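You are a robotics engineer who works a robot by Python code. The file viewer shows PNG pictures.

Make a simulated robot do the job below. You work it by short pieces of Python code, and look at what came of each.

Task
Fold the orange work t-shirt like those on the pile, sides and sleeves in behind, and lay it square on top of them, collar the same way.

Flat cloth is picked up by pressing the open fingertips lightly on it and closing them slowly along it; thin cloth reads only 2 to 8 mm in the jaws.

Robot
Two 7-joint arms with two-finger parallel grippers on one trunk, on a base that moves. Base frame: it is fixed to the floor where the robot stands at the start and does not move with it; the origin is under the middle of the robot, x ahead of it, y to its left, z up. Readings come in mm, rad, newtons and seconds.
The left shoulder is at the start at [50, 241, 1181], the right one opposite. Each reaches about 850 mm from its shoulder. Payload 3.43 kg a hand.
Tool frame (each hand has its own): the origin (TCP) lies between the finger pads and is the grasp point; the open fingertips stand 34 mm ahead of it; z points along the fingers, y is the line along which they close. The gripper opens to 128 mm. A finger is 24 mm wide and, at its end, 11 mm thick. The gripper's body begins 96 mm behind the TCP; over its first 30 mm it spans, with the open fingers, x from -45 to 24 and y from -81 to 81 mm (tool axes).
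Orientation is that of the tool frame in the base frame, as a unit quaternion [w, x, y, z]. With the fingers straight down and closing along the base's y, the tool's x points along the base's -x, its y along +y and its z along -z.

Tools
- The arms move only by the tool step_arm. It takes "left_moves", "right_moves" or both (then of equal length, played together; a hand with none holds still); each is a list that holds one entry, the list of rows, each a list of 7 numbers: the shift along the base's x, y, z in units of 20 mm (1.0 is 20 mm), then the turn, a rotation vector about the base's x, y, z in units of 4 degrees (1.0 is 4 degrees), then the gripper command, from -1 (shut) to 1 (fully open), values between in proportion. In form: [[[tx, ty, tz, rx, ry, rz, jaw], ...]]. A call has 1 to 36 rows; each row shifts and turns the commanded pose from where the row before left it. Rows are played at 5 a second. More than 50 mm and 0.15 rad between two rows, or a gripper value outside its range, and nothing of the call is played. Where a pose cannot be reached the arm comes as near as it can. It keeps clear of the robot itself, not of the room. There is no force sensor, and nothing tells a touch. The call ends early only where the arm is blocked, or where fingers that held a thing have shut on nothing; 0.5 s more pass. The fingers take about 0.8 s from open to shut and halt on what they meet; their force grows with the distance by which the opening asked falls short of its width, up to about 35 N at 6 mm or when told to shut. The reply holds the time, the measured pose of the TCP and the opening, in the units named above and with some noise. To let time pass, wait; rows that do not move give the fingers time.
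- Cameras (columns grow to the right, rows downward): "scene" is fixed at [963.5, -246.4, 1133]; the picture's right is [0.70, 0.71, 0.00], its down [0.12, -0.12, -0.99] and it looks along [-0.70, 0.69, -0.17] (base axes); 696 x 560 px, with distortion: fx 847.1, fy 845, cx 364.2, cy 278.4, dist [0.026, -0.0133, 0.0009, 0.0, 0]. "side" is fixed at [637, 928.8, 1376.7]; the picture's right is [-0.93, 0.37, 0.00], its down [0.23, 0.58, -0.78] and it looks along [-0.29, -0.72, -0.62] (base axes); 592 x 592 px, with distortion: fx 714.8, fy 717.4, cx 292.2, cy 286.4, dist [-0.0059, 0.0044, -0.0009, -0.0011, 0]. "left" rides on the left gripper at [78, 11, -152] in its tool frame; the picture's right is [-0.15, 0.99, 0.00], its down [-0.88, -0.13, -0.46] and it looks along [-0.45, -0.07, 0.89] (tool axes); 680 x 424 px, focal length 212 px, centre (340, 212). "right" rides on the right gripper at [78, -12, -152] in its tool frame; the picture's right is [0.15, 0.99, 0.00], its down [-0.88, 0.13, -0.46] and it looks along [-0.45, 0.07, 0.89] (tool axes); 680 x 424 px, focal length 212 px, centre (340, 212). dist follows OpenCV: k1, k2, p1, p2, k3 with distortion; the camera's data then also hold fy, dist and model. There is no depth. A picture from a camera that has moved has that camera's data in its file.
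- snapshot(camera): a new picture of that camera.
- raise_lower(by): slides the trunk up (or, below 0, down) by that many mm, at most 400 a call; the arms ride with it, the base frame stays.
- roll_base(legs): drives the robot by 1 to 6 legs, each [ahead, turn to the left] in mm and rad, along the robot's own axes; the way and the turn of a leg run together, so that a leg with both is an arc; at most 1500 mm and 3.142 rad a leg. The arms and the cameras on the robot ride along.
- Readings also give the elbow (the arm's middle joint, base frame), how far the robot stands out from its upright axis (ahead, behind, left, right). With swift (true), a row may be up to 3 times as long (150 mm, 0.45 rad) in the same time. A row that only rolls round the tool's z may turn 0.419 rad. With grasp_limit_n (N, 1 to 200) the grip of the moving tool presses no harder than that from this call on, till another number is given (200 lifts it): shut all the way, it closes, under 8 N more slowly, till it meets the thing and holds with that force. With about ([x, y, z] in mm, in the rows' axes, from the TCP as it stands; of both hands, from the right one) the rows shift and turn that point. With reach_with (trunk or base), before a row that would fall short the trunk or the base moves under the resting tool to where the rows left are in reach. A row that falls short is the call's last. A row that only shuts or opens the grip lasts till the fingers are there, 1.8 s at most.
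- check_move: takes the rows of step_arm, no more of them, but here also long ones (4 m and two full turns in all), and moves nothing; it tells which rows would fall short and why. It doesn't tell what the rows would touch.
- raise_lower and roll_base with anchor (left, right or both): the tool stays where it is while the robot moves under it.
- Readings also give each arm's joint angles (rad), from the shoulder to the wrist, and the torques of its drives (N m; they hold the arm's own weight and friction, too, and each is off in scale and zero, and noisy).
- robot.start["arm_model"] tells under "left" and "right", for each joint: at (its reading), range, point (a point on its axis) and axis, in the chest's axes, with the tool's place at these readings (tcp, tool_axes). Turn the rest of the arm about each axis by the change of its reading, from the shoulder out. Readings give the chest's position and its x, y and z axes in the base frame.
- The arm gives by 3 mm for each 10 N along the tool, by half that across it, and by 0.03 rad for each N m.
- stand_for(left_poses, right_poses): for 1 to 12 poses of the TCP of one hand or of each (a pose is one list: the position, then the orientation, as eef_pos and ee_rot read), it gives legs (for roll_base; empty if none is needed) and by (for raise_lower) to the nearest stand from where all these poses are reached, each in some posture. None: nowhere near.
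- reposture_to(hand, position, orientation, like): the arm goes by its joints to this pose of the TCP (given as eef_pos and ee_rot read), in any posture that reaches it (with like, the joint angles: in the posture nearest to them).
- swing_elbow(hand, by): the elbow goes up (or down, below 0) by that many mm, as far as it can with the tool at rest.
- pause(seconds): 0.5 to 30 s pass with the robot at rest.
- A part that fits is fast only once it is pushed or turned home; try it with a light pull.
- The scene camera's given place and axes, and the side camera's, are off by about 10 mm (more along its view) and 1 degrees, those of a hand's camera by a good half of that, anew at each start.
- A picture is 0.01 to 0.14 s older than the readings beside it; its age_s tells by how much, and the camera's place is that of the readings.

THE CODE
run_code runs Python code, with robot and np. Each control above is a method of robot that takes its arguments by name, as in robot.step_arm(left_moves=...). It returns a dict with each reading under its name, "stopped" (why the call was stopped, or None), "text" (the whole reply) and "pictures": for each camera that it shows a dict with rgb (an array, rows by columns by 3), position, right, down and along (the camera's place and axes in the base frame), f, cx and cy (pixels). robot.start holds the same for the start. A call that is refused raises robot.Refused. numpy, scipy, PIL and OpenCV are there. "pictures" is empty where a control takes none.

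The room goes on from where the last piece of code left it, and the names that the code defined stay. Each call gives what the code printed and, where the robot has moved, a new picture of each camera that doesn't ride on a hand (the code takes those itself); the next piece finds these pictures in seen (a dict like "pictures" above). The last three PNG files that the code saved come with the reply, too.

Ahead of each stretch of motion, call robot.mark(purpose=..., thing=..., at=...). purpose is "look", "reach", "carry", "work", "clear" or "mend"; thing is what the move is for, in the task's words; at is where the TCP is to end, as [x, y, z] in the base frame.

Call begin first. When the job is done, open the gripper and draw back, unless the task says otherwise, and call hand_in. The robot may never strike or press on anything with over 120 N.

Request:
begin()

```text
The code runs in /workdir/runs/start0.
clock: 0.0
left_eef_pos: [351.1, 427.3, 1090.2]
left_ee_rot: [0.0, 0.0, 1.0, 0.0]
left_gripper_width: 128.1
left_joint angles: [0.028, 1.997, 0.155, 1.92, 2.033, -1.587, 0.382]
left_joint torques: [6.3, 9.2, 5.88, -2.73, 0.01, -0.01, 0.02]
left_elbow: [66.0, 522.0, 1312.0]
right_eef_pos: [370.3, 41.6, 1036.8]
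right_ee_rot: [0.001, -0.002, 1.0, -0.002]
right_gripper_width: 128.1
right_joint angles: [1.679, 0.101, -1.391, 1.679, -1.443, 1.749, -1.546]
right_joint torques: [11.76, -1.2, 5.11, -0.77, 0.07, 0.12, -0.07]
right_elbow: [358.0, -253.0, 1218.0]
trunk travel left (down, up): [-352.0, 49.0]
robot x, y, heading: [1.6, -1.8, -0.0]
stands out: [420.0, 280.0, 590.0, 300.0]
chest position: [0.0, 0.0, 1180.9]
chest axes: [[1.0, 0.0, 0.0], [0.0, 1.0, 0.0], [0.0, 0.0, 1.0]]
at 0 s; pictures: scene, side
```

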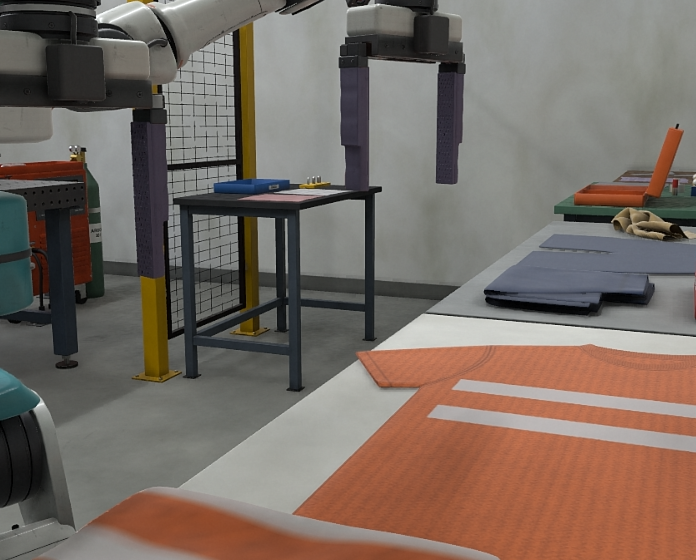

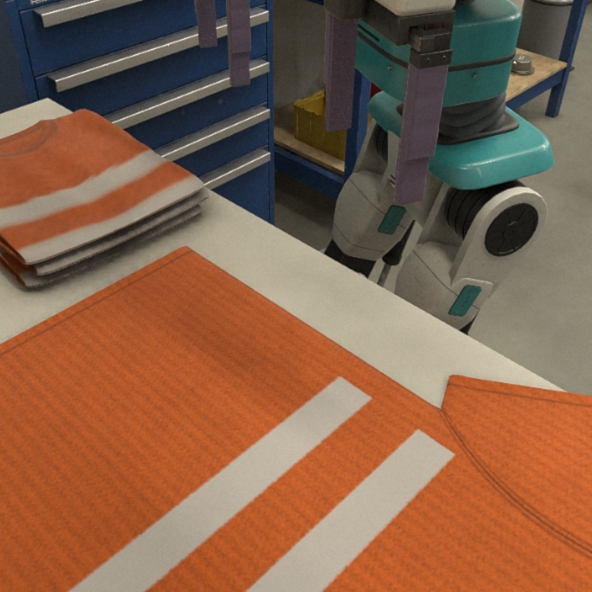

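```python
import json
from PIL import Image
print(robot.start.keys())
print(robot.start['text'])
print(json.dumps(robot.start['arm_model'],default=str)[:4000])
P={}
for c in ['left','right','scene','side']:
    r=robot.snapshot(camera=c)
    p=r['pictures'][c]; P[c]=p
    print(c,{k:v for k,v in p.items() if k!='rgb'})
for c in ['left','right']:
    Image.fromarray(P[c]['rgb']).resize((1360,848),Image.LANCZOS).save(f'{c}0.png')
```

```text
dict_keys(['stopped', 'text', 'clock', 'left_eef_pos', 'left_ee_rot', 'left_gripper_width', 'left_joint angles', 'left_joint torques', 'left_elbow', 'right_eef_pos', 'right_ee_rot', 'right_gripper_width', 'right_joint angles', 'right_joint torques', 'right_elbow', 'trunk travel left (down, up)', 'robot x, y, heading', 'stands out', 'chest position', 'chest axes', 'pictures', 'arm_model'])
clock: 0.0
left_eef_pos: [351.1, 427.3, 1090.2]
left_ee_rot: [0.0, 0.0, 1.0, 0.0]
left_gripper_width: 128.1
left_joint angles: [0.028, 1.997, 0.155, 1.92, 2.033, -1.587, 0.382]
left_joint torques: [6.3, 9.2, 5.88, -2.73, 0.01, -0.01, 0.02]
left_elbow: [66.0, 522.0, 1312.0]
right_eef_pos: [370.3, 41.6, 1036.8]
right_ee_rot: [0.001, -0.002, 1.0, -0.002]
right_gripper_width: 128.1
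right_joint angles: [1.679, 0.101, -1.391, 1.679, -1.443, 1.749, -1.546]
right_joint torques: [11.76, -1.2, 5.11, -0.77, 0.07, 0.12, -0.07]
right_elbow: [358.0, -253.0, 1218.0]
trunk travel left (down, up): [-352.0, 49.0]
robot x, y, heading: [1.6, -1.8, -0.0]
stands out: [420.0, 280.0, 590.0, 300.0]
chest position: [0.0, 0.0, 1180.9]
chest axes: [[1.0, 0.0, 0.0], [0.0, 1.0, 0.0], [0.0, 0.0, 1.0]]
{"left": {"at": [0.0281, 1.99666, 0.15499, 1.92021, 2.03296, -1.58703, 0.3817], "range": [[-1.15192, 2.96706], [-0.40143, 2.56563], [-2.56563, 2.56563], [0.03491, 2.51327], [-2.86234, 2.86234], [-2.00713, 2.00713], [-3.00197, 3.00197]], "point": [[50.0, 176.7, 0.0], [50.0, 241.1, 0.0], [48.9, 325.8, 38.4], [66.1, 522.2, 131.4], [161.7, 503.2, 141.9], [351.0, 427.3, 145.3], [351.1, 427.3, 90.3]], "axis": [[0.0, -1.0, 0.0], [0.9996, 0.0, 0.0281], [0.0116, -0.9107, -0.413], [0.1796, 0.4082, -0.8951], [-0.9282, 0.3717, -0.0167], [-0.3718, -0.9283, 0.0001], [-0.0003, 0.0003, 1.0]], "slides": [false, false, false, false, false, false, false], "tcp": [351.1, 427.3, -90.7], "tool_axes": [[-1.0, -0.0007, -0.0003], [-0.0007, 1.0, -0.0003], [0.0003, -0.0003, -1.0]]}, "right": {"at": [1.67831, 0.10193, -1.3919, 1.6797, -1.44409, 1.74952, -1.54584], "range": [[-1.15192, 2.96706], [-0.40143, 2.56563], [-2.56563, 2.56563], [0.03491, 2.51327], [-2.86234, 2.86234], [-2.00713, 2.00713], [-3.00197, 3.00197]], "point": [[50.0, -176.8, 0.0], [50.0, -241.2, 0.0], [142.0, -250.6, 9.9], [358.2, -253.1, 36.8], [375.4, -158.5, 56.2], [369.8, 42.3, 91.9], [369.9, 42.1, 36.9]], "axis": [[0.0, -1.0, 0.0], [0.1072, 0.0, -0.9942], [0.9891, -0.1017, 0.1067], [-0.1235, -0.1771, 0.9764], [-0.0275, 0.9842, 0.175], [-0.9996, -0.0276, -0.0021], [0.0022, -0.0028, -1.0]], "slides": [false, false, false, false, false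, false, false], "tcp": [370.3, 41.6, -144.1], "tool_axes": [[-1.0, -0.0027, -0.0022], [-0.0027, 1.0, -0.0028], [0.0022, -0.0028, -1.0]]}}
left {'position': array([ 273.7,  439. , 1242.1]), 'right': array([ 1.461e-01,  9.892e-01, -8.000e-04]), 'down': array([ 0.8806, -0.1297,  0.4557]), 'along': array([ 0.4507, -0.0673, -0.8901]), 'f': 211.8, 'cx': 340.0, 'cy': 212.0, 'age_s': 0.104}
right {'position': array([ 293. ,   30.1, 1189. ]), 'right': array([-0.1486,  0.9889, -0.004 ]), 'down': array([0.8794, 0.134 , 0.4569]), 'along': array([ 0.4524,  0.0643, -0.8895]), 'f': 211.8, 'cx': 340.0, 'cy': 212.0, 'age_s': 0.088}
scene {'position': array([ 963.5, -246.4, 1133. ]), 'right': array([0.7038, 0.7104, 0.    ]), 'down': array([ 0.1211, -0.12  , -0.9854]), 'along': array([-0.7   ,  0.6935, -0.1705]), 'f': 847.1, 'cx': 364.2, 'cy': 278.4, 'fy': 845.0, 'dist': array([ 0.026 , -0.0133,  0.0009,  0.    ,  0.    ]), 'model': 'radial', 'age_s': 0.101}
side {'position': array([ 637. ,  928.8, 1376.7]), 'right': array([-0.9272,  0.3746,  0.    ]), 'down': array([ 0.234 ,  0.5792, -0.7809]), 'along': array([-0.2925, -0.7241, -0.6246]), 'f': 714.8, 'cx': 292.2, 'cy': 286.4, 'fy': 717.4, 'dist': array([-0.0059,  0.0044, -0.0009, -0.0011,  0.    ]), 'model': 'radial', 'age_s': 0.091}
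at 0 s; pictures: left0.png, right0.png
```

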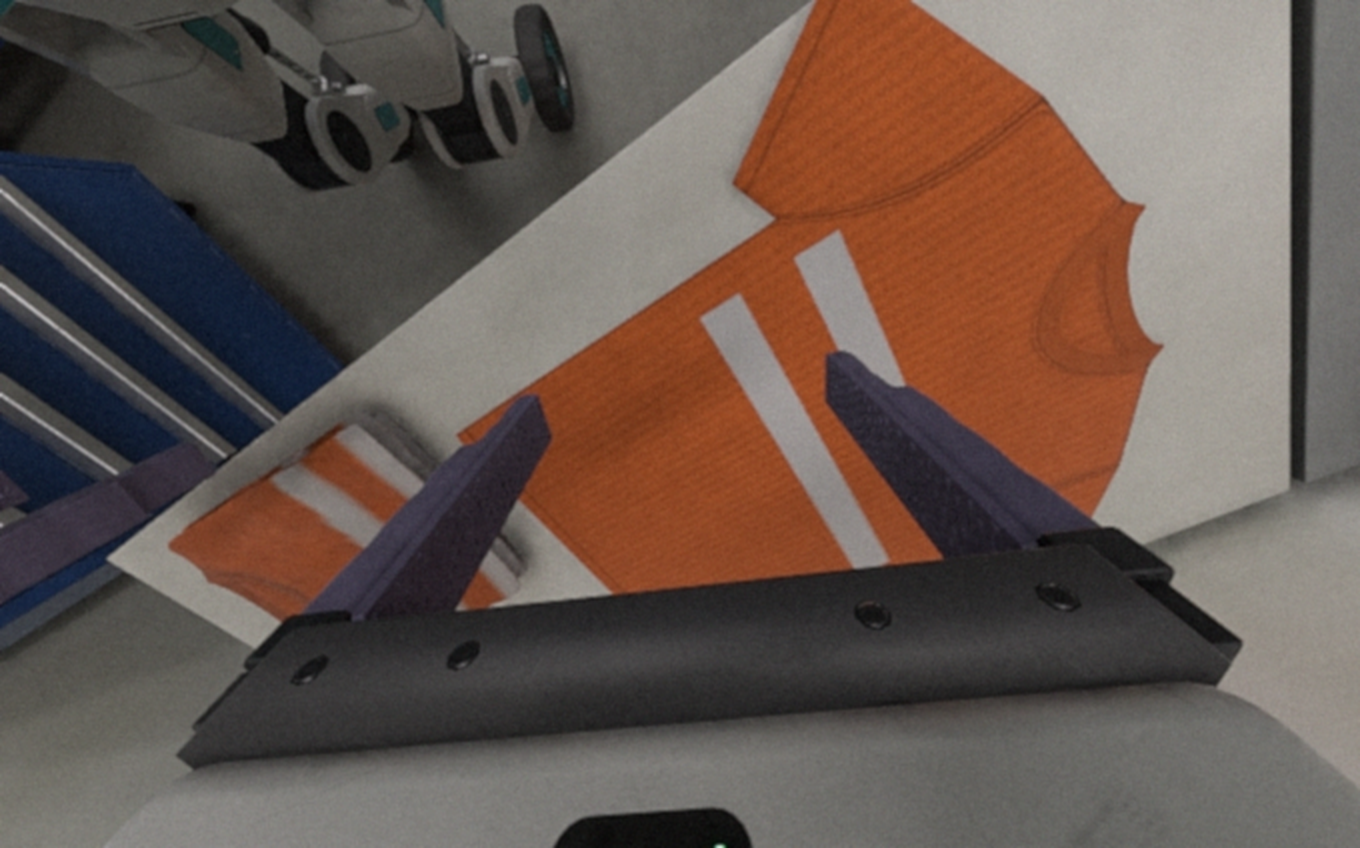

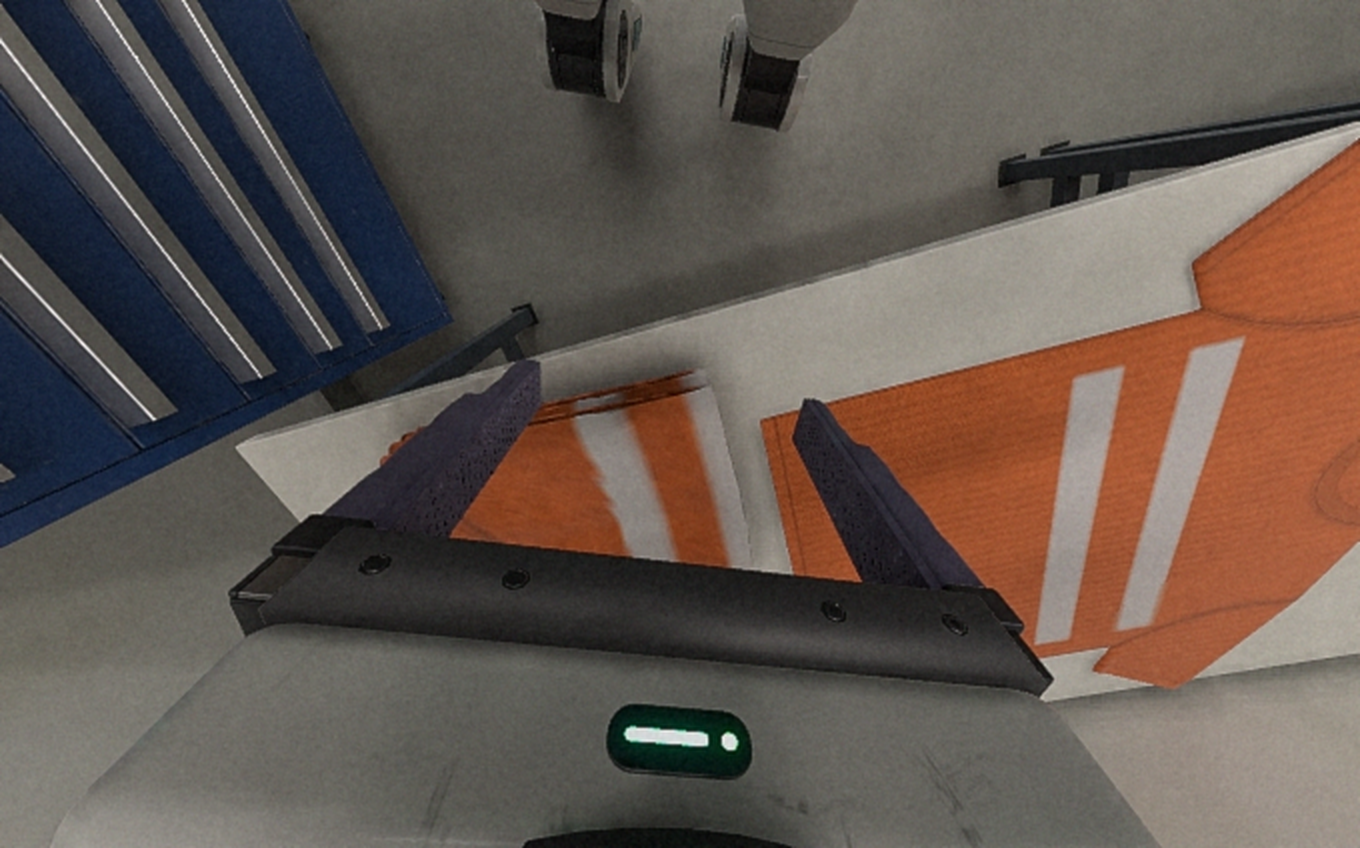

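```python
import cv2
from scipy.spatial.transform import Rotation as R
def ray(p,u,v):
    fx=p['f']; fy=p.get('fy',fx)
    if 'dist' in p:
        K=np.array([[fx,0,p['cx']],[0,fy,p['cy']],[0,0,1.]])
        x,y=cv2.undistortPoints(np.array([[[u,v]]],float),K,np.array(p['dist']))[0,0]
    else:
        x=(u-p['cx'])/fx; y=(v-p['cy'])/fy
    d=np.array(p['right'])*x+np.array(p['down'])*y+np.array(p['along'])
    return np.array(p['position'],float),d/np.linalg.norm(d)
def onz(p,u,v,z):
    o,d=ray(p,u,v); return o+d*(z-o[2])/d[2]
def proj(p,X):
    X=np.atleast_2d(np.array(X,float))-np.array(p['position'])
    c=np.stack([X@p['right'],X@p['down'],X@p['along']],-1)
    x=c[...,0]/c[...,2]; y=c[...,1]/c[...,2]
    if 'dist' in p:
        k1,k2,p1,p2,k3=p['dist']; r2=x*x+y*y
        f=1+k1*r2+k2*r2**2+k3*r2**3
        x,y=x*f+2*p1*x*y+p2*(r2+2*x*x), y*f+p1*(r2+2*y*y)+2*p2*x*y
    uv=np.stack([p['f']*x+p['cx'],p.get('fy',p['f'])*y+p['cy']],-1)
    uv[c[...,2]<=0]=-1e4
    return uv
def tri(obs):
    A=np.zeros((3,3));b=np.zeros(3)
    for p,u,v in obs:
        o,d=ray(p,u,v); M=np.eye(3)-np.outer(d,d); A+=M; b+=M@o
    X=np.linalg.solve(A,b)
    return X,[np.round(proj(p,X)[0]-[u,v],1) for p,u,v in obs]
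def crop(p,box,s,name):
    im=Image.fromarray(p['rgb']).crop(box); im=im.resize((im.width*s,im.height*s),Image.BICUBIC); im.save(name)
L,Rr,Sc,Sd=P['left'],P['right'],P['scene'],P['side']
print('hem corner',tri([(L,229,217.5),(Rr,381,210.5),(Sd,187,246),(Sc,293,514)]))
print('stripe1 a',tri([(L,350,159),(Rr,536.5,188.5),(Sd,339,376),(Sc,428,417)]))
print('stripe2 b',tri([(L,419.5,115),(Rr,622,169),(Sd,455,455),(Sc,460,379)]))
print('sleeve corner',tri([(L,367,91.5),(Rr,596,132),(Sd,450,375),(Sc,380,387)]))
print('armpit',tri([(L,388,109),(Rr,600,154),(Sd,442,408),(Sc,419,388)]))
crop(L,(480,60,620,240),6,'a.png')
crop(Sd,(0,80,240,310),5,'b.png')
crop(Sc,(330,320,696,470),4,'c.png')
```

```text
hem corner (array([469.96341154, 150.25312137, 821.14472294]), [array([-1.6,  2.6]), array([7. , 3.4]), array([ 3.3, -1.6]), array([-11.5,  16. ])])
stripe1 a (array([378.55801162, 435.87038297, 810.44024738]), [array([-3.8,  2. ]), array([9.3, 0.6]), array([ 3.1, -1.9]), array([ 2.2, 10.4])])
stripe2 b (array([316.84558636, 573.2920095 , 810.43427098]), [array([-4.6,  2.5]), array([14.4, -0.9]), array([ 2.9, -4.7]), array([ 4.4, 10.4])])
sleeve corner (array([265.07226459, 479.50945221, 810.33204879]), [array([-5.,  3.]), array([14. , -2.4]), array([ 2.1, -2.2]), array([3.7, 9.5])])
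armpit (array([297.79206433, 515.68141427, 808.3180412 ]), [array([-4.9,  2.2]), array([13.9, -1.6]), array([ 1.5, -2.6]), array([4. , 9.5])])
at 0 s; pictures: a.png, b.png, c.png
```

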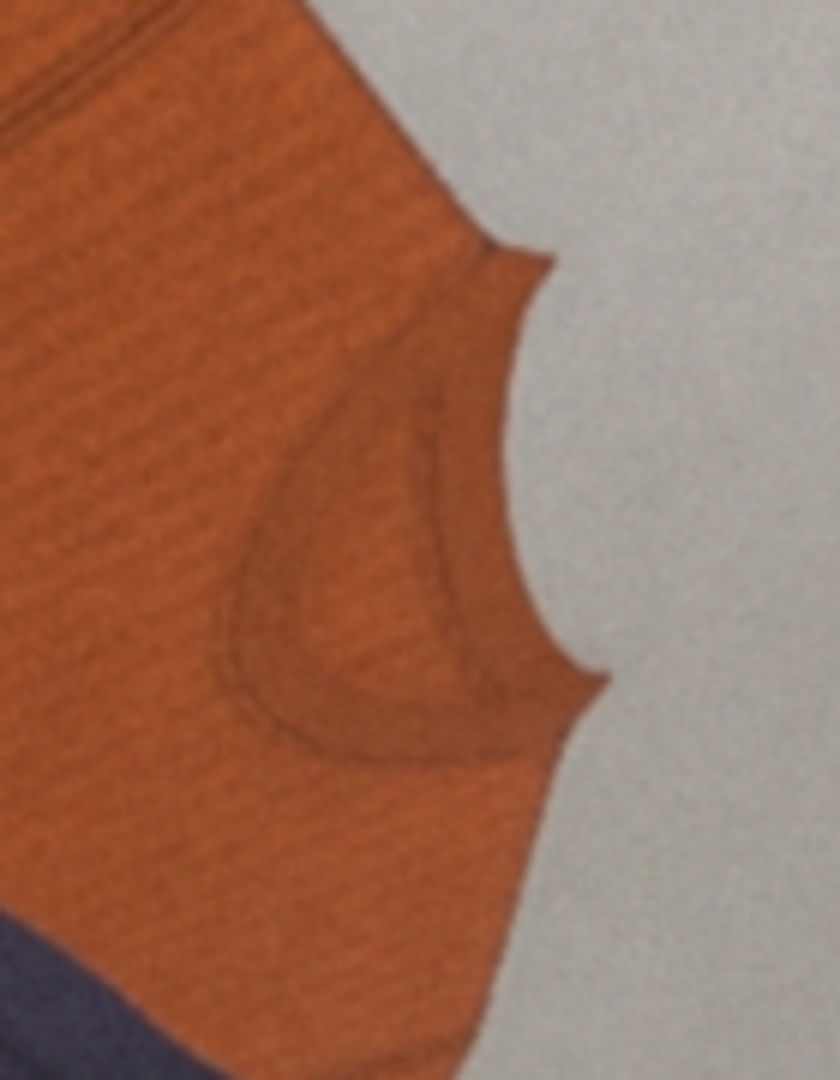

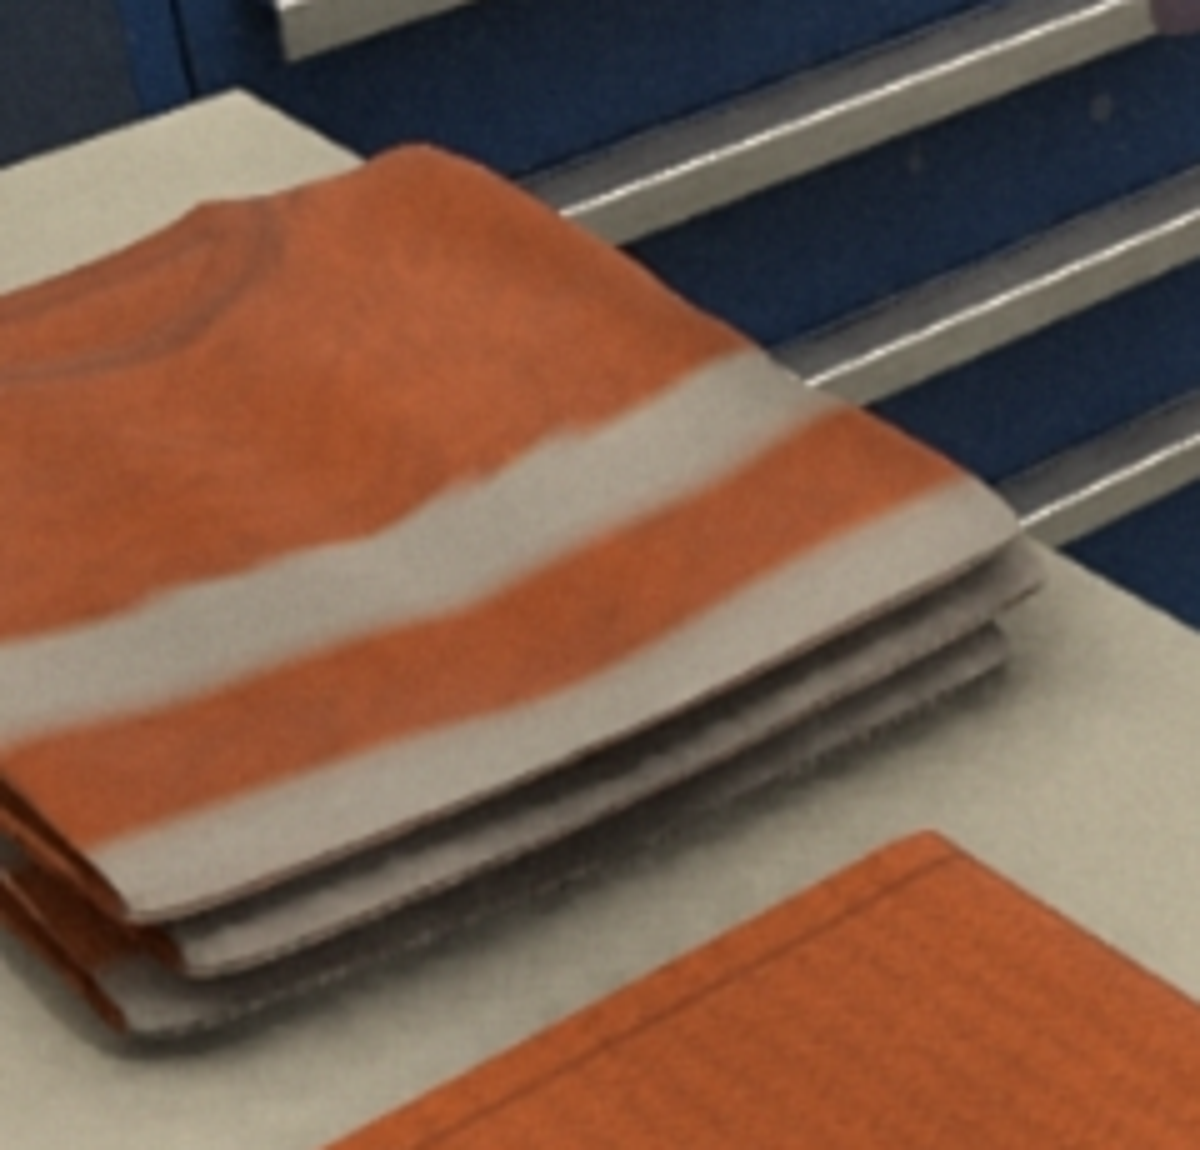

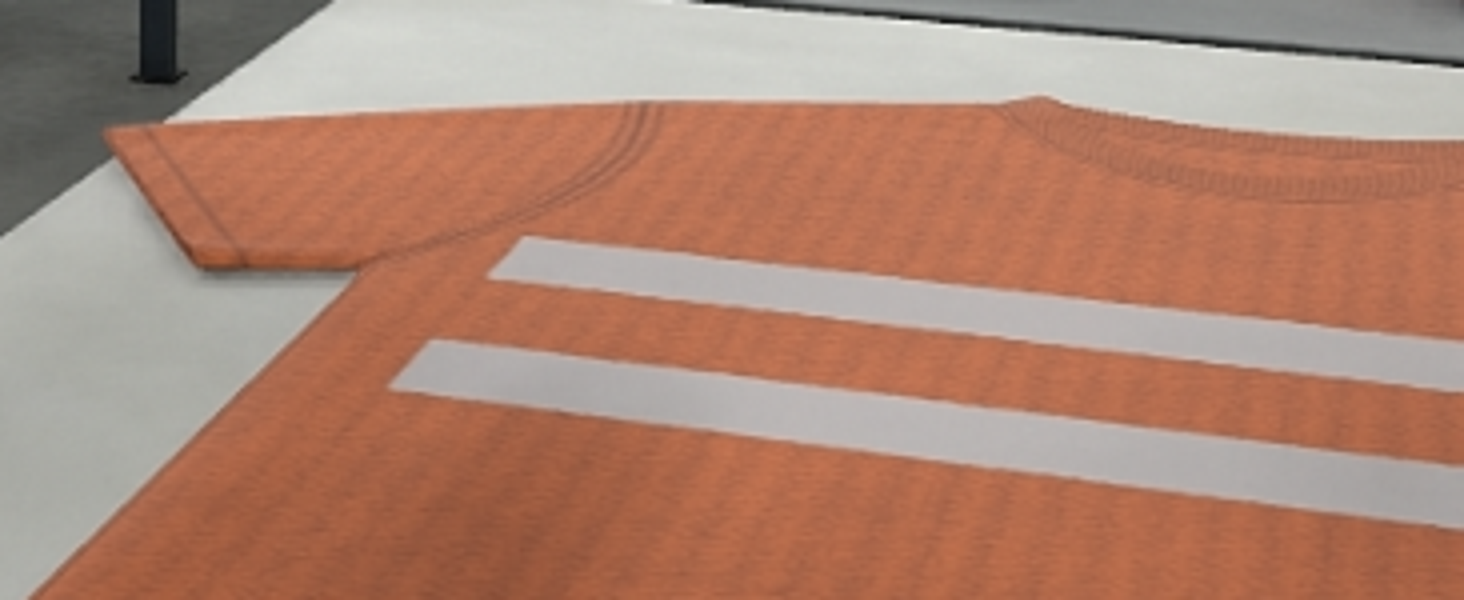

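```python
from PIL import ImageDraw
def gcrop(p,box,s,name,step=10):
    im=Image.fromarray(p['rgb']).crop(box); im=im.resize((im.width*s,im.height*s),Image.BICUBIC)
    d=ImageDraw.Draw(im)
    for u in range((box[0]+step-1)//step*step,box[2],step):
        x=(u-box[0]+0.5)*s; d.line([(x,0),(x,8)],fill=(0,255,0)); 
        if u%(2*step)==0: d.text((x+2,8),str(u),fill=(0,255,0))
        for v in range((box[1]+step-1)//step*step,box[3],step):
            y=(v-box[1]+0.5)*s; d.ellipse([x-1,y-1,x+1,y+1],fill=(0,255,0))
    for v in range((box[1]+step-1)//step*step,box[3],step):
        y=(v-box[1]+0.5)*s; d.line([(0,y),(8,y)],fill=(0,255,0)); 
        if v%(2*step)==0: d.text((10,y-5),str(v),fill=(0,255,0))
    im.save(name)
gcrop(L,(330,0,660,300),4,'a.png')
gcrop(L,(40,170,330,330),5,'b.png')
gcrop(Rr,(480,50,680,360),4,'c.png')
```

```text
at 0 s; pictures: a.png, b.png, c.png
```

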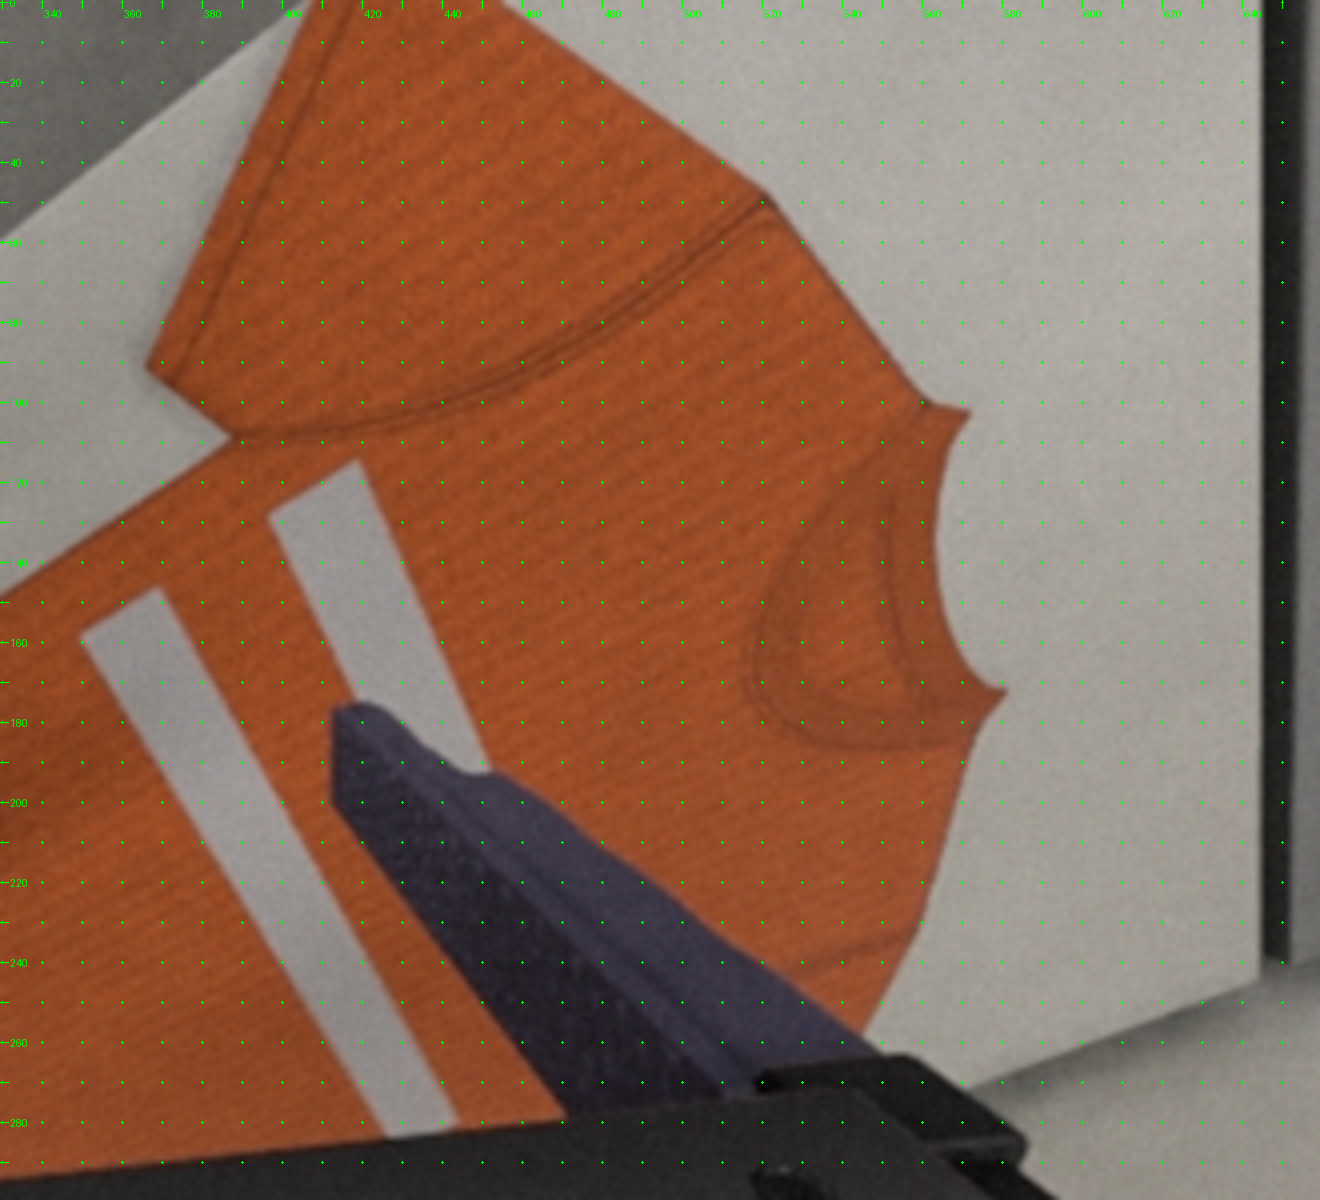

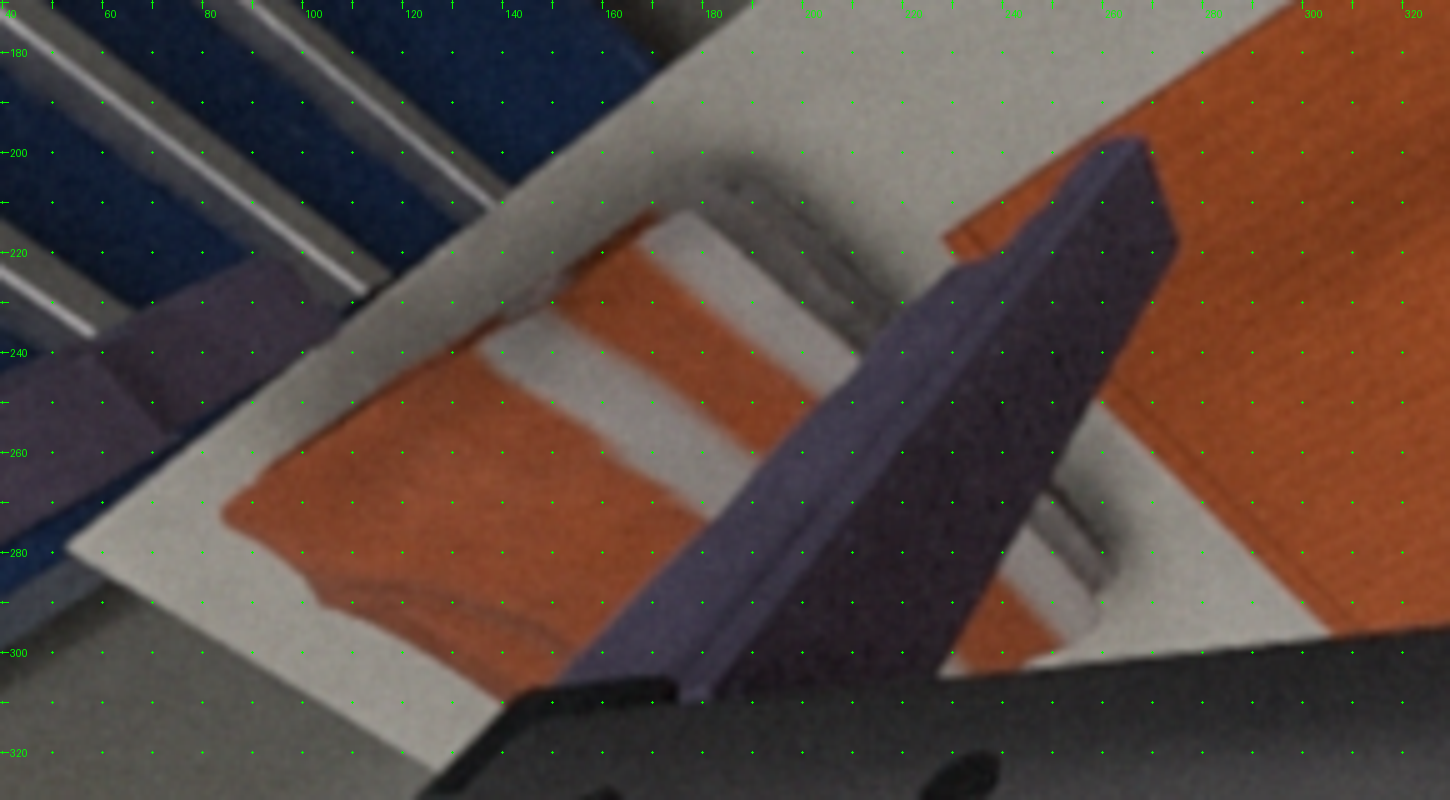

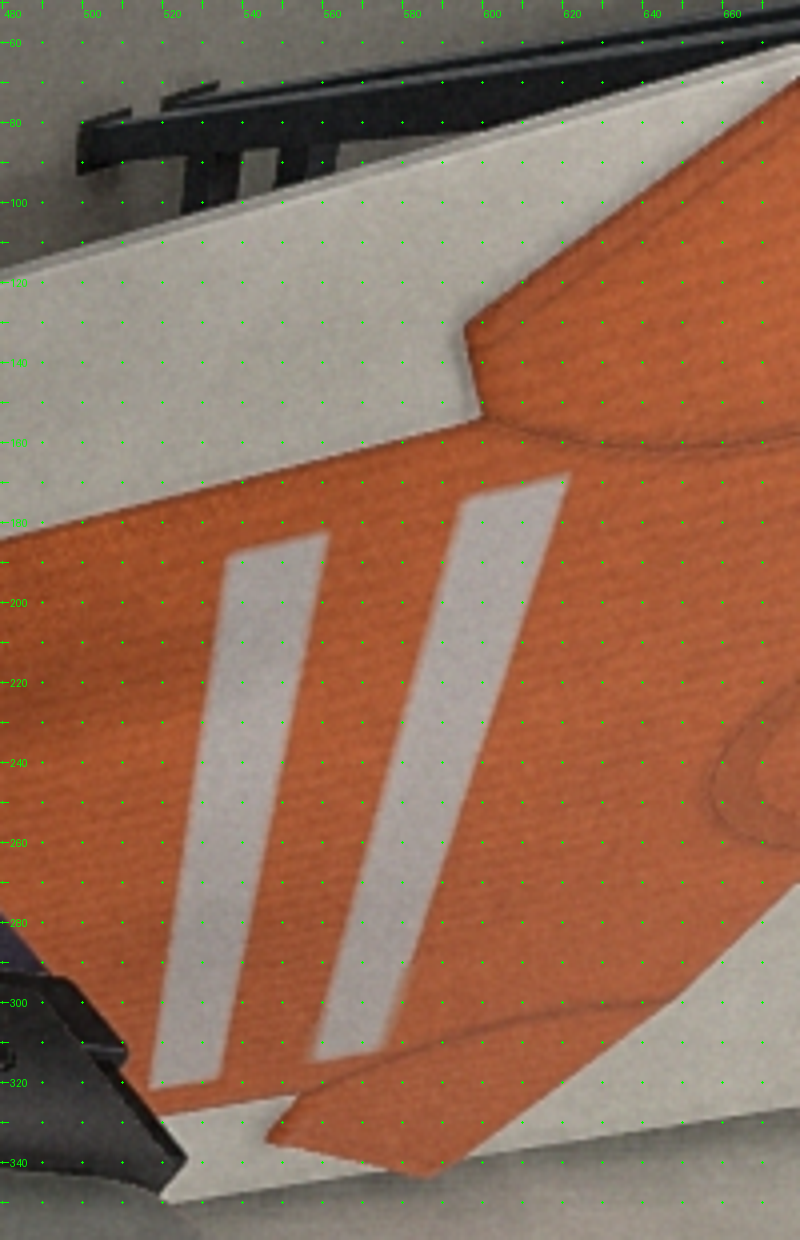

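```python
gcrop(Rr,(100,160,450,310),4,'a.png')
gcrop(Sc,(270,300,696,560),3,'b.png')
gcrop(Sd,(300,330,592,592),4,'c.png')
```

```text
at 0 s; pictures: a.png, b.png, c.png
```

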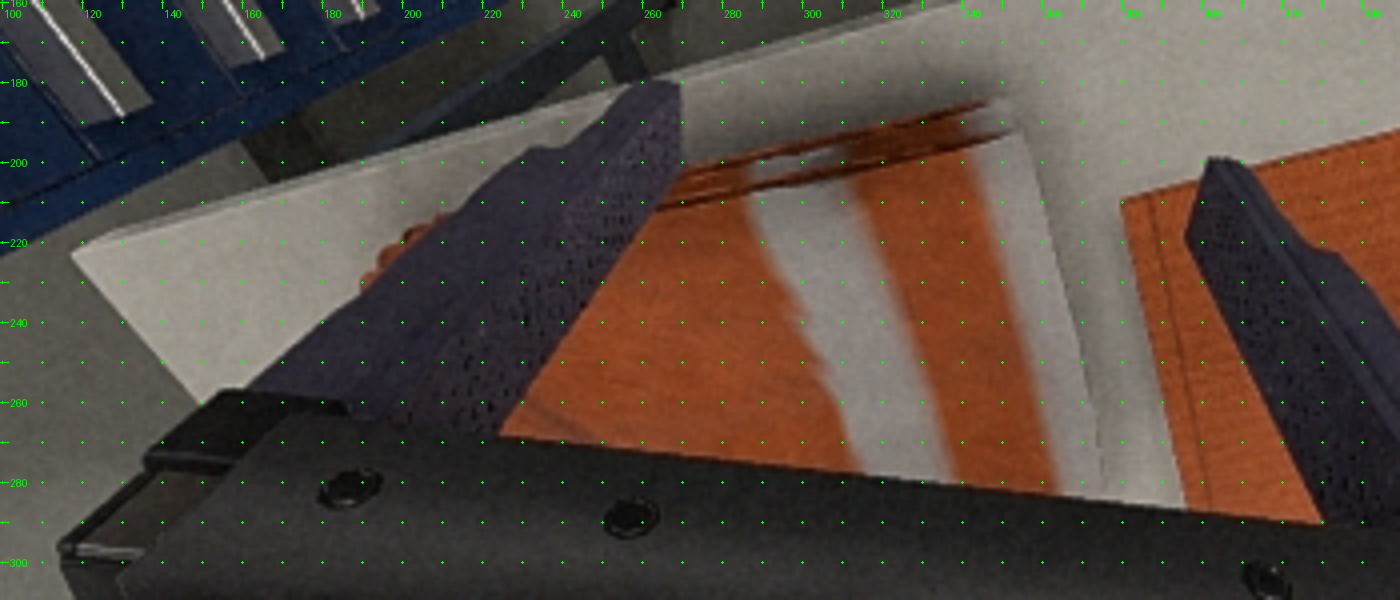

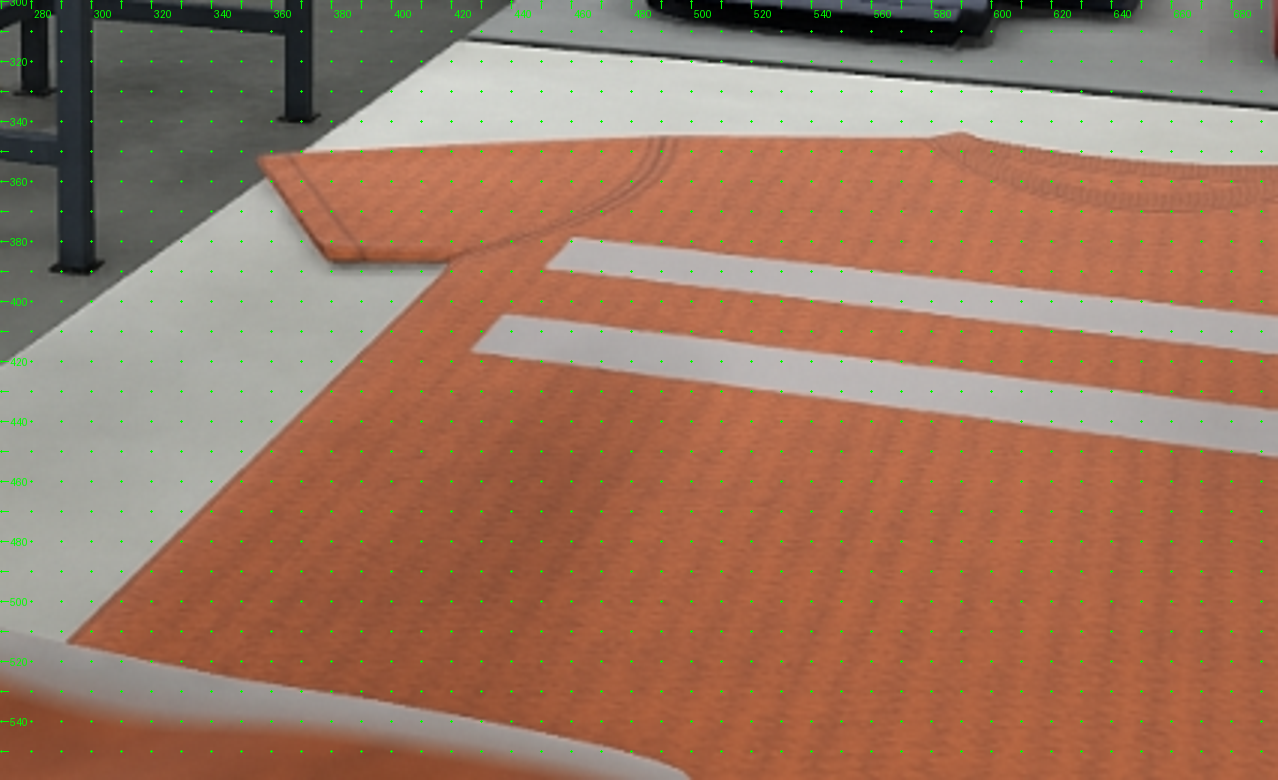

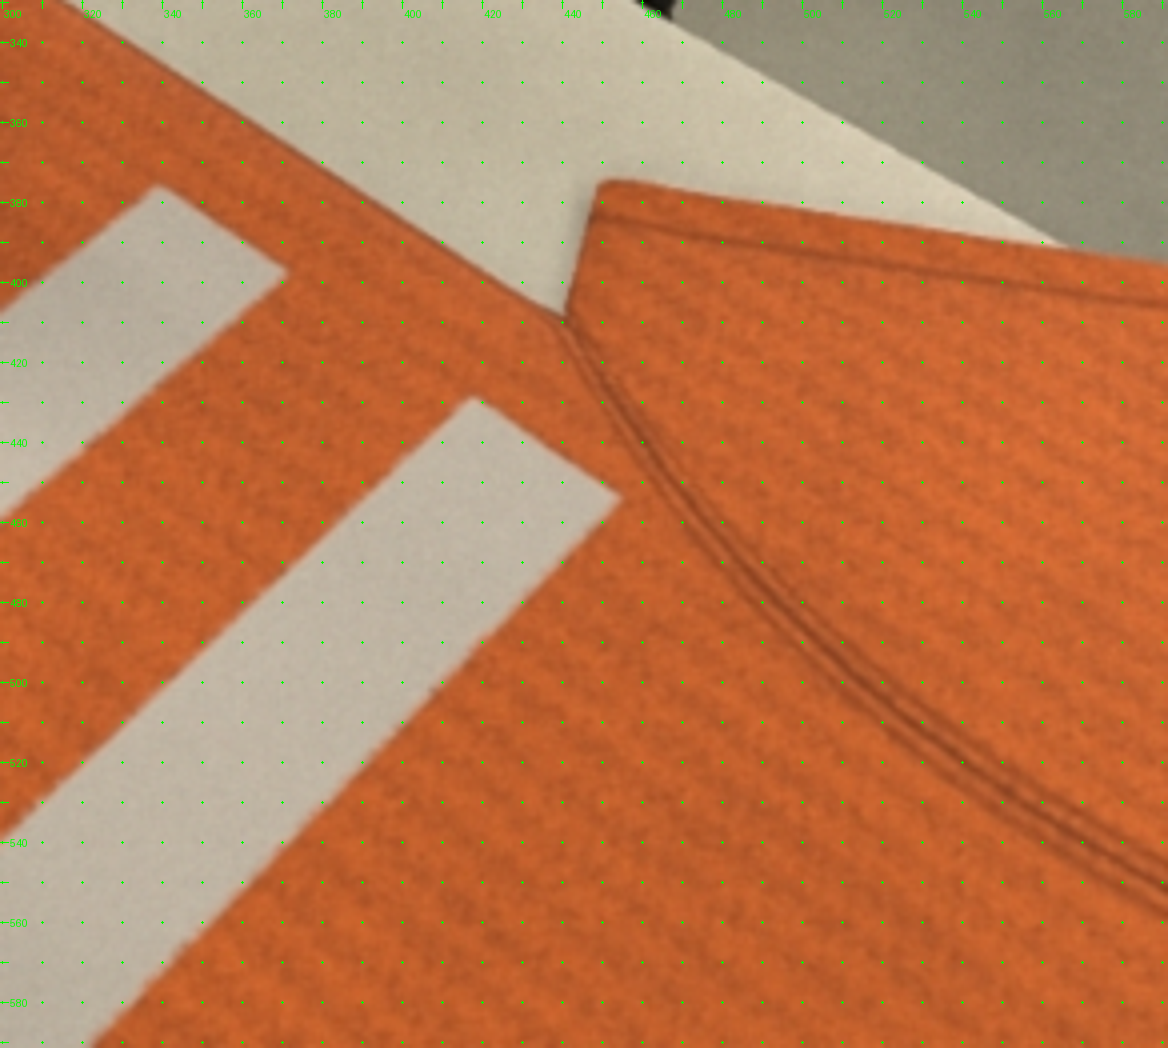

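```python
def Rq(q): return R.from_quat([q[1],q[2],q[3],q[0]])
def tips(st,h):
    w=st[h+'_gripper_width']/2
    pts=[[sx*12,sy*(w+t),34] for sy in(-1,1) for t in(0,11) for sx in(-1,1)]
    return np.array(st[h+'_eef_pos'])+Rq(st[h+'_ee_rot']).apply(pts)
st=robot.start
for c in P:
    for h in ['left','right']:
        print(c,h,np.round(proj(P[c],tips(st,h)),1).tolist())
gcrop(Sc,(320,140,480,210),8,'a.png')
gcrop(Sd,(180,20,450,220),5,'b.png')
gcrop(Sc,(110,240,190,300),8,'c.png')
```

```text
left left [[278.0, 215.9], [270.9, 193.7], [267.3, 217.3], [259.7, 195.3], [408.1, 198.6], [408.0, 174.5], [419.8, 197.1], [420.4, 172.7]]
left right [[21.5, 245.9], [6.7, 231.3], [14.4, 246.9], [-0.6, 232.4], [106.4, 234.0], [94.4, 218.5], [113.9, 233.0], [102.2, 217.4]]
right left [[735.2, 268.4], [766.7, 244.4], [723.3, 266.8], [754.1, 242.5], [866.6, 286.1], [904.9, 264.3], [877.3, 287.5], [916.2, 266.0]]
right right [[272.4, 198.2], [272.4, 174.1], [260.8, 196.7], [260.1, 172.4], [402.4, 215.3], [409.4, 193.1], [413.0, 216.7], [420.6, 194.7]]
scene left [[374.6, 209.1], [358.0, 207.7], [366.9, 209.8], [350.3, 208.3], [455.2, 201.9], [438.8, 200.7], [461.5, 201.3], [445.0, 200.1]]
scene right [[0.3, 323.3], [-13.7, 318.1], [-16.2, 325.8], [-29.9, 320.4], [163.7, 298.4], [147.6, 294.4], [175.7, 296.6], [159.5, 292.7]]
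side left [[335.8, 139.3], [358.2, 135.0], [331.1, 134.5], [353.2, 130.3], [400.0, 205.7], [425.0, 200.0], [406.4, 212.3], [431.7, 206.5]]
side right [[205.7, 56.8], [222.1, 54.4], [203.4, 54.1], [219.7, 51.7], [235.2, 92.5], [253.0, 89.6], [238.0, 95.9], [256.0, 92.9]]
at 0 s; pictures: a.png, b.png, c.png
```

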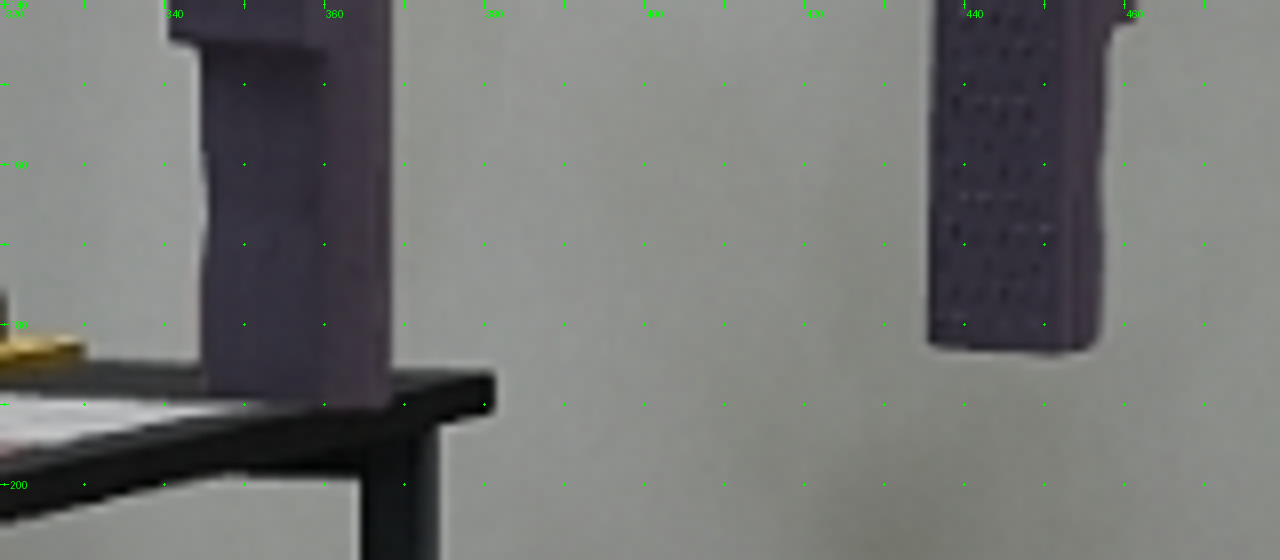

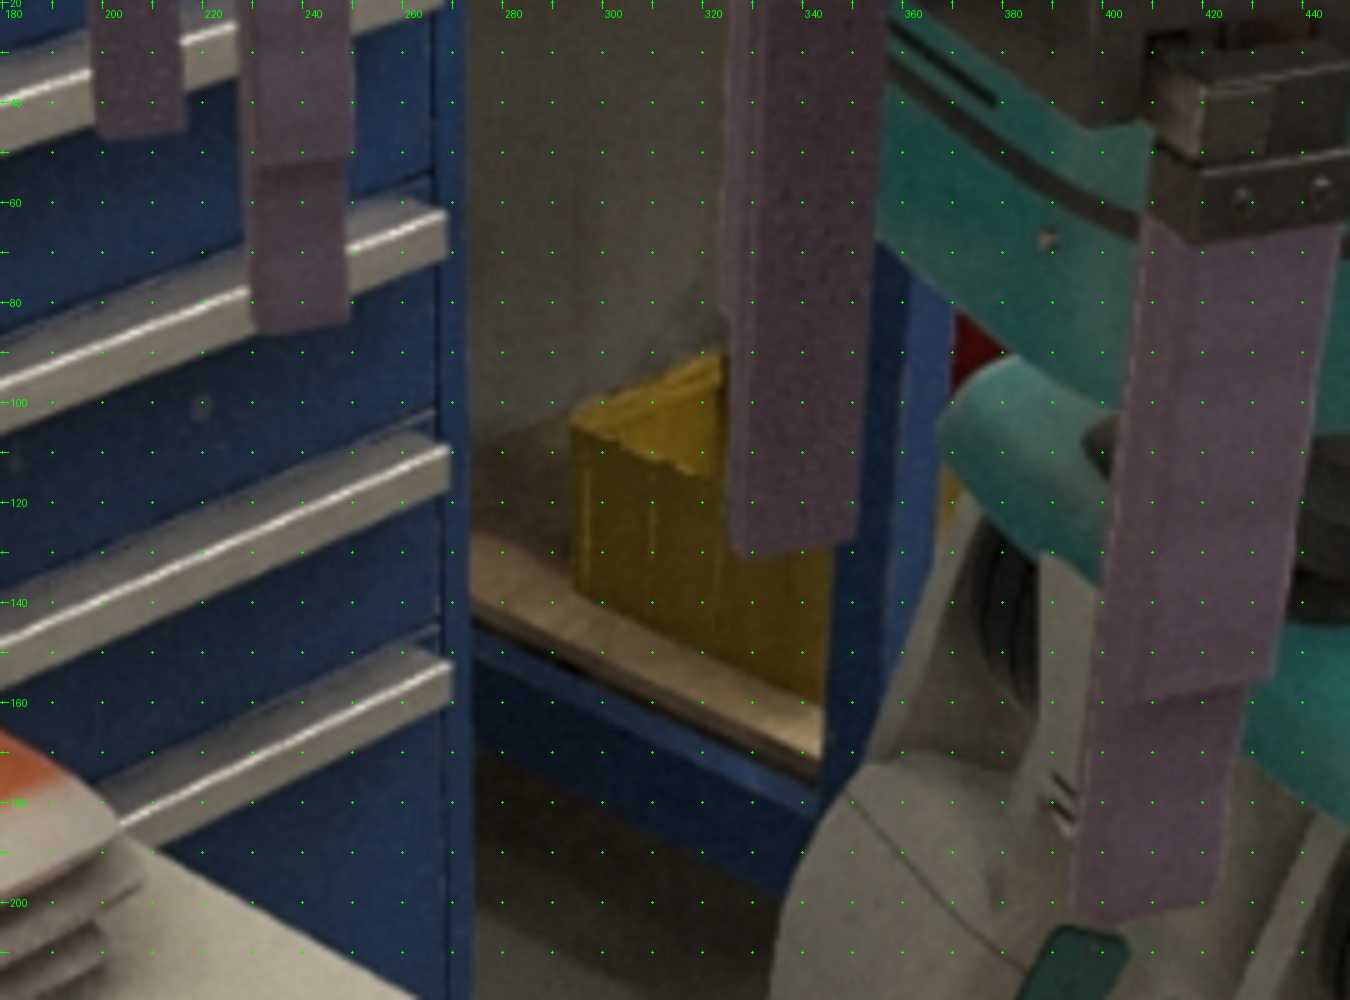

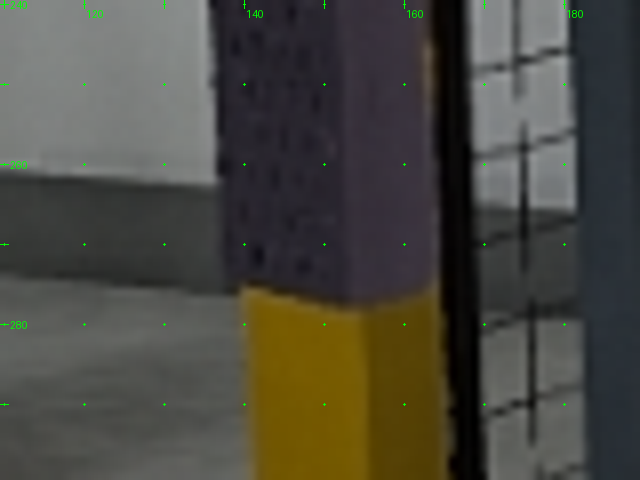

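```python
from scipy.optimize import least_squares
TL=tips(st,'left'); TR=tips(st,'right')
anch=[('left',TL[0],275.5,217.5),('left',TL[1],268.3,197),('left',TL[4],412.5,199.5),('left',TL[5],412.5,176),
('right',TR[1],269.5,180.3),('right',TR[4],396,219),('right',TR[5],401.7,198.8),
('scene',TL[0],368,190),('scene',TL[3],344.8,188.8),('scene',TL[5],435.5,182.6),('scene',TL[4],452,183.8),('scene',TL[6],457.3,183.2),
('scene',TR[5],137.5,275.2),('scene',TR[4],153.5,278),('scene',TR[6],164.5,276),
('side',TL[0],329,131.8),('side',TL[1],350.5,127.5),('side',TL[6],399.5,204.5),('side',TL[7],423,199.5),
('side',TR[0],200.5,47.6),('side',TR[1],216.8,45.5),('side',TR[6],232,86.8),('side',TR[7],249.3,84)]
feat={
'hemN':dict(left=(228,217),right=(379.7,210),side=(186.5,245.3)),
's1a':dict(left=(349.2,158.5),right=(536,188),side=(338.7,375.2),scene=(426.5,416.5)),
's1b':dict(left=(369.2,146),right=(561.7,182.5),side=(371.7,397.3),scene=(437.5,404.3)),
's2a':dict(left=(396,128.2),right=(595,174),side=(417.5,428.2),scene=(451.3,389)),
's2b':dict(left=(419,114),right=(622.2,167.5),side=(455,453.5),scene=(460.2,378.7)),
'pit':dict(left=(387.5,108.5),right=(599.7,153.7),side=(440.7,408.7),scene=(418.7,387.3)),
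'slv':dict(left=(365.7,91),right=(595.3,131),side=(449.3,374.5),scene=(379,386.5)),
'shN':dict(left=(521,47.3),scene=(489,345)),
'colN':dict(left=(572.3,102.3),scene=(590,343.5)),
'shF':dict(left=(559,232.5),right=(649,299)),
'tabNR':dict(left=(52.7,278.7),right=(117,223.3),side=(47.3,97.3)),
}
flat=['hemN','s1a','s1b','s2a','s2b','pit','shN','colN','shF']
cams=['left','right','scene','side']
def adj(p,x):
    q=dict(p); M=np.array([p['right'],p['down'],p['along']]).T
    U,_,Vt=np.linalg.svd(M); M=U@Vt
    M2=M@R.from_rotvec(x[3:]).as_matrix()
    q['position']=np.array(p['position'])+M@x[:3]; q['right'],q['down'],q['along']=M2.T
    return q
names=list(feat)
X0=np.array([tri([(P[c],*uv) for c,uv in feat[n].items()])[0] for n in names])
def res(x):
    C={c:adj(P[c],x[6*i:6*i+6]) for i,c in enumerate(cams)}
    X=x[25:].reshape(-1,3); z=x[24]; r=[]
    for c,Y,u,v in anch: r+=list((proj(C[c],Y)[0]-[u,v])/1.2)
    for n,Y in zip(names,X):
        for c,uv in feat[n].items(): r+=list((proj(C[c],Y)[0]-uv)/0.6)
        if n in flat: r.append((Y[2]-z)/1.0)
    for i,c in enumerate(cams):
        s=0.6 if i<2 else 1
        r+=list(x[6*i:6*i+3]/(np.array([8,8,12])*s))+list(x[6*i+3:6*i+6]/(0.015*s))
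    return np.array(r)
sol=least_squares(res,np.r_[np.zeros(24),812,X0.ravel()],x_scale='jac')
x=sol.x; CAL={c:x[6*i:6*i+6] for i,c in enumerate(cams)}
cov=np.linalg.inv(sol.jac.T@sol.jac)
print('z',x[24],np.sqrt(cov[24,24]),'cost',sol.cost,len(sol.fun))
for c in cams: print(c,np.round(CAL[c][:3],1),np.round(np.degrees(CAL[c][3:]),2))
for n,Y in zip(names,x[25:].reshape(-1,3)): print(n,np.round(Y,1))
print(np.round(sol.fun[:46].reshape(-1,2)*1.2,1).tolist())
C0={c:adj(P[c],CAL[c]) for c in cams}
```

```text
z 801.0862910550823 1.1043296521040253 cost 20.750579414545978 151
left [-0.7 -1.   8. ] [ 0.42 -0.06 -0.04]
right [ 3.2 -3.1 -9.3] [0.32 0.46 0.29]
scene [ 3.8  8.6 11.5] [-0.65  0.13 -0.01]
side [4.6 0.8 2.4] [-0.54  0.29 -0.47]
hemN [466.2 145.5 801.2]
s1a [374.5 441.6 801.7]
s1b [355.4 483.7 801.6]
s2a [330.6 538.2 801.4]
s2b [311.5 580.  801.5]
pit [293.5 522.4 799.4]
slv [259.9 485.1 801.1]
shN [234.6 743.4 800.9]
colN [333.3 855.6 800.7]
shF [621.4 917.3 801.3]
tabNR [ 581.6 -406.4  798.2]
[[1.0, 1.0], [0.8, -1.5], [-0.6, 1.2], [-0.5, -0.4], [0.8, 0.2], [-1.1, 0.0], [-0.5, -0.8], [1.1, -0.1], [-0.3, 0.4], [-1.0, -0.2], [-0.9, -0.3], [0.2, -0.2], [-0.3, -0.9], [-0.2, 0.1], [1.1, 0.4], [-0.1, -0.5], [0.9, -0.3], [-1.1, 0.7], [0.9, 0.0], [-0.4, -0.3], [-0.1, -0.4], [-0.0, 0.1], [0.8, 0.1]]
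at 0 s; pictures: none, as the robot has not moved
```

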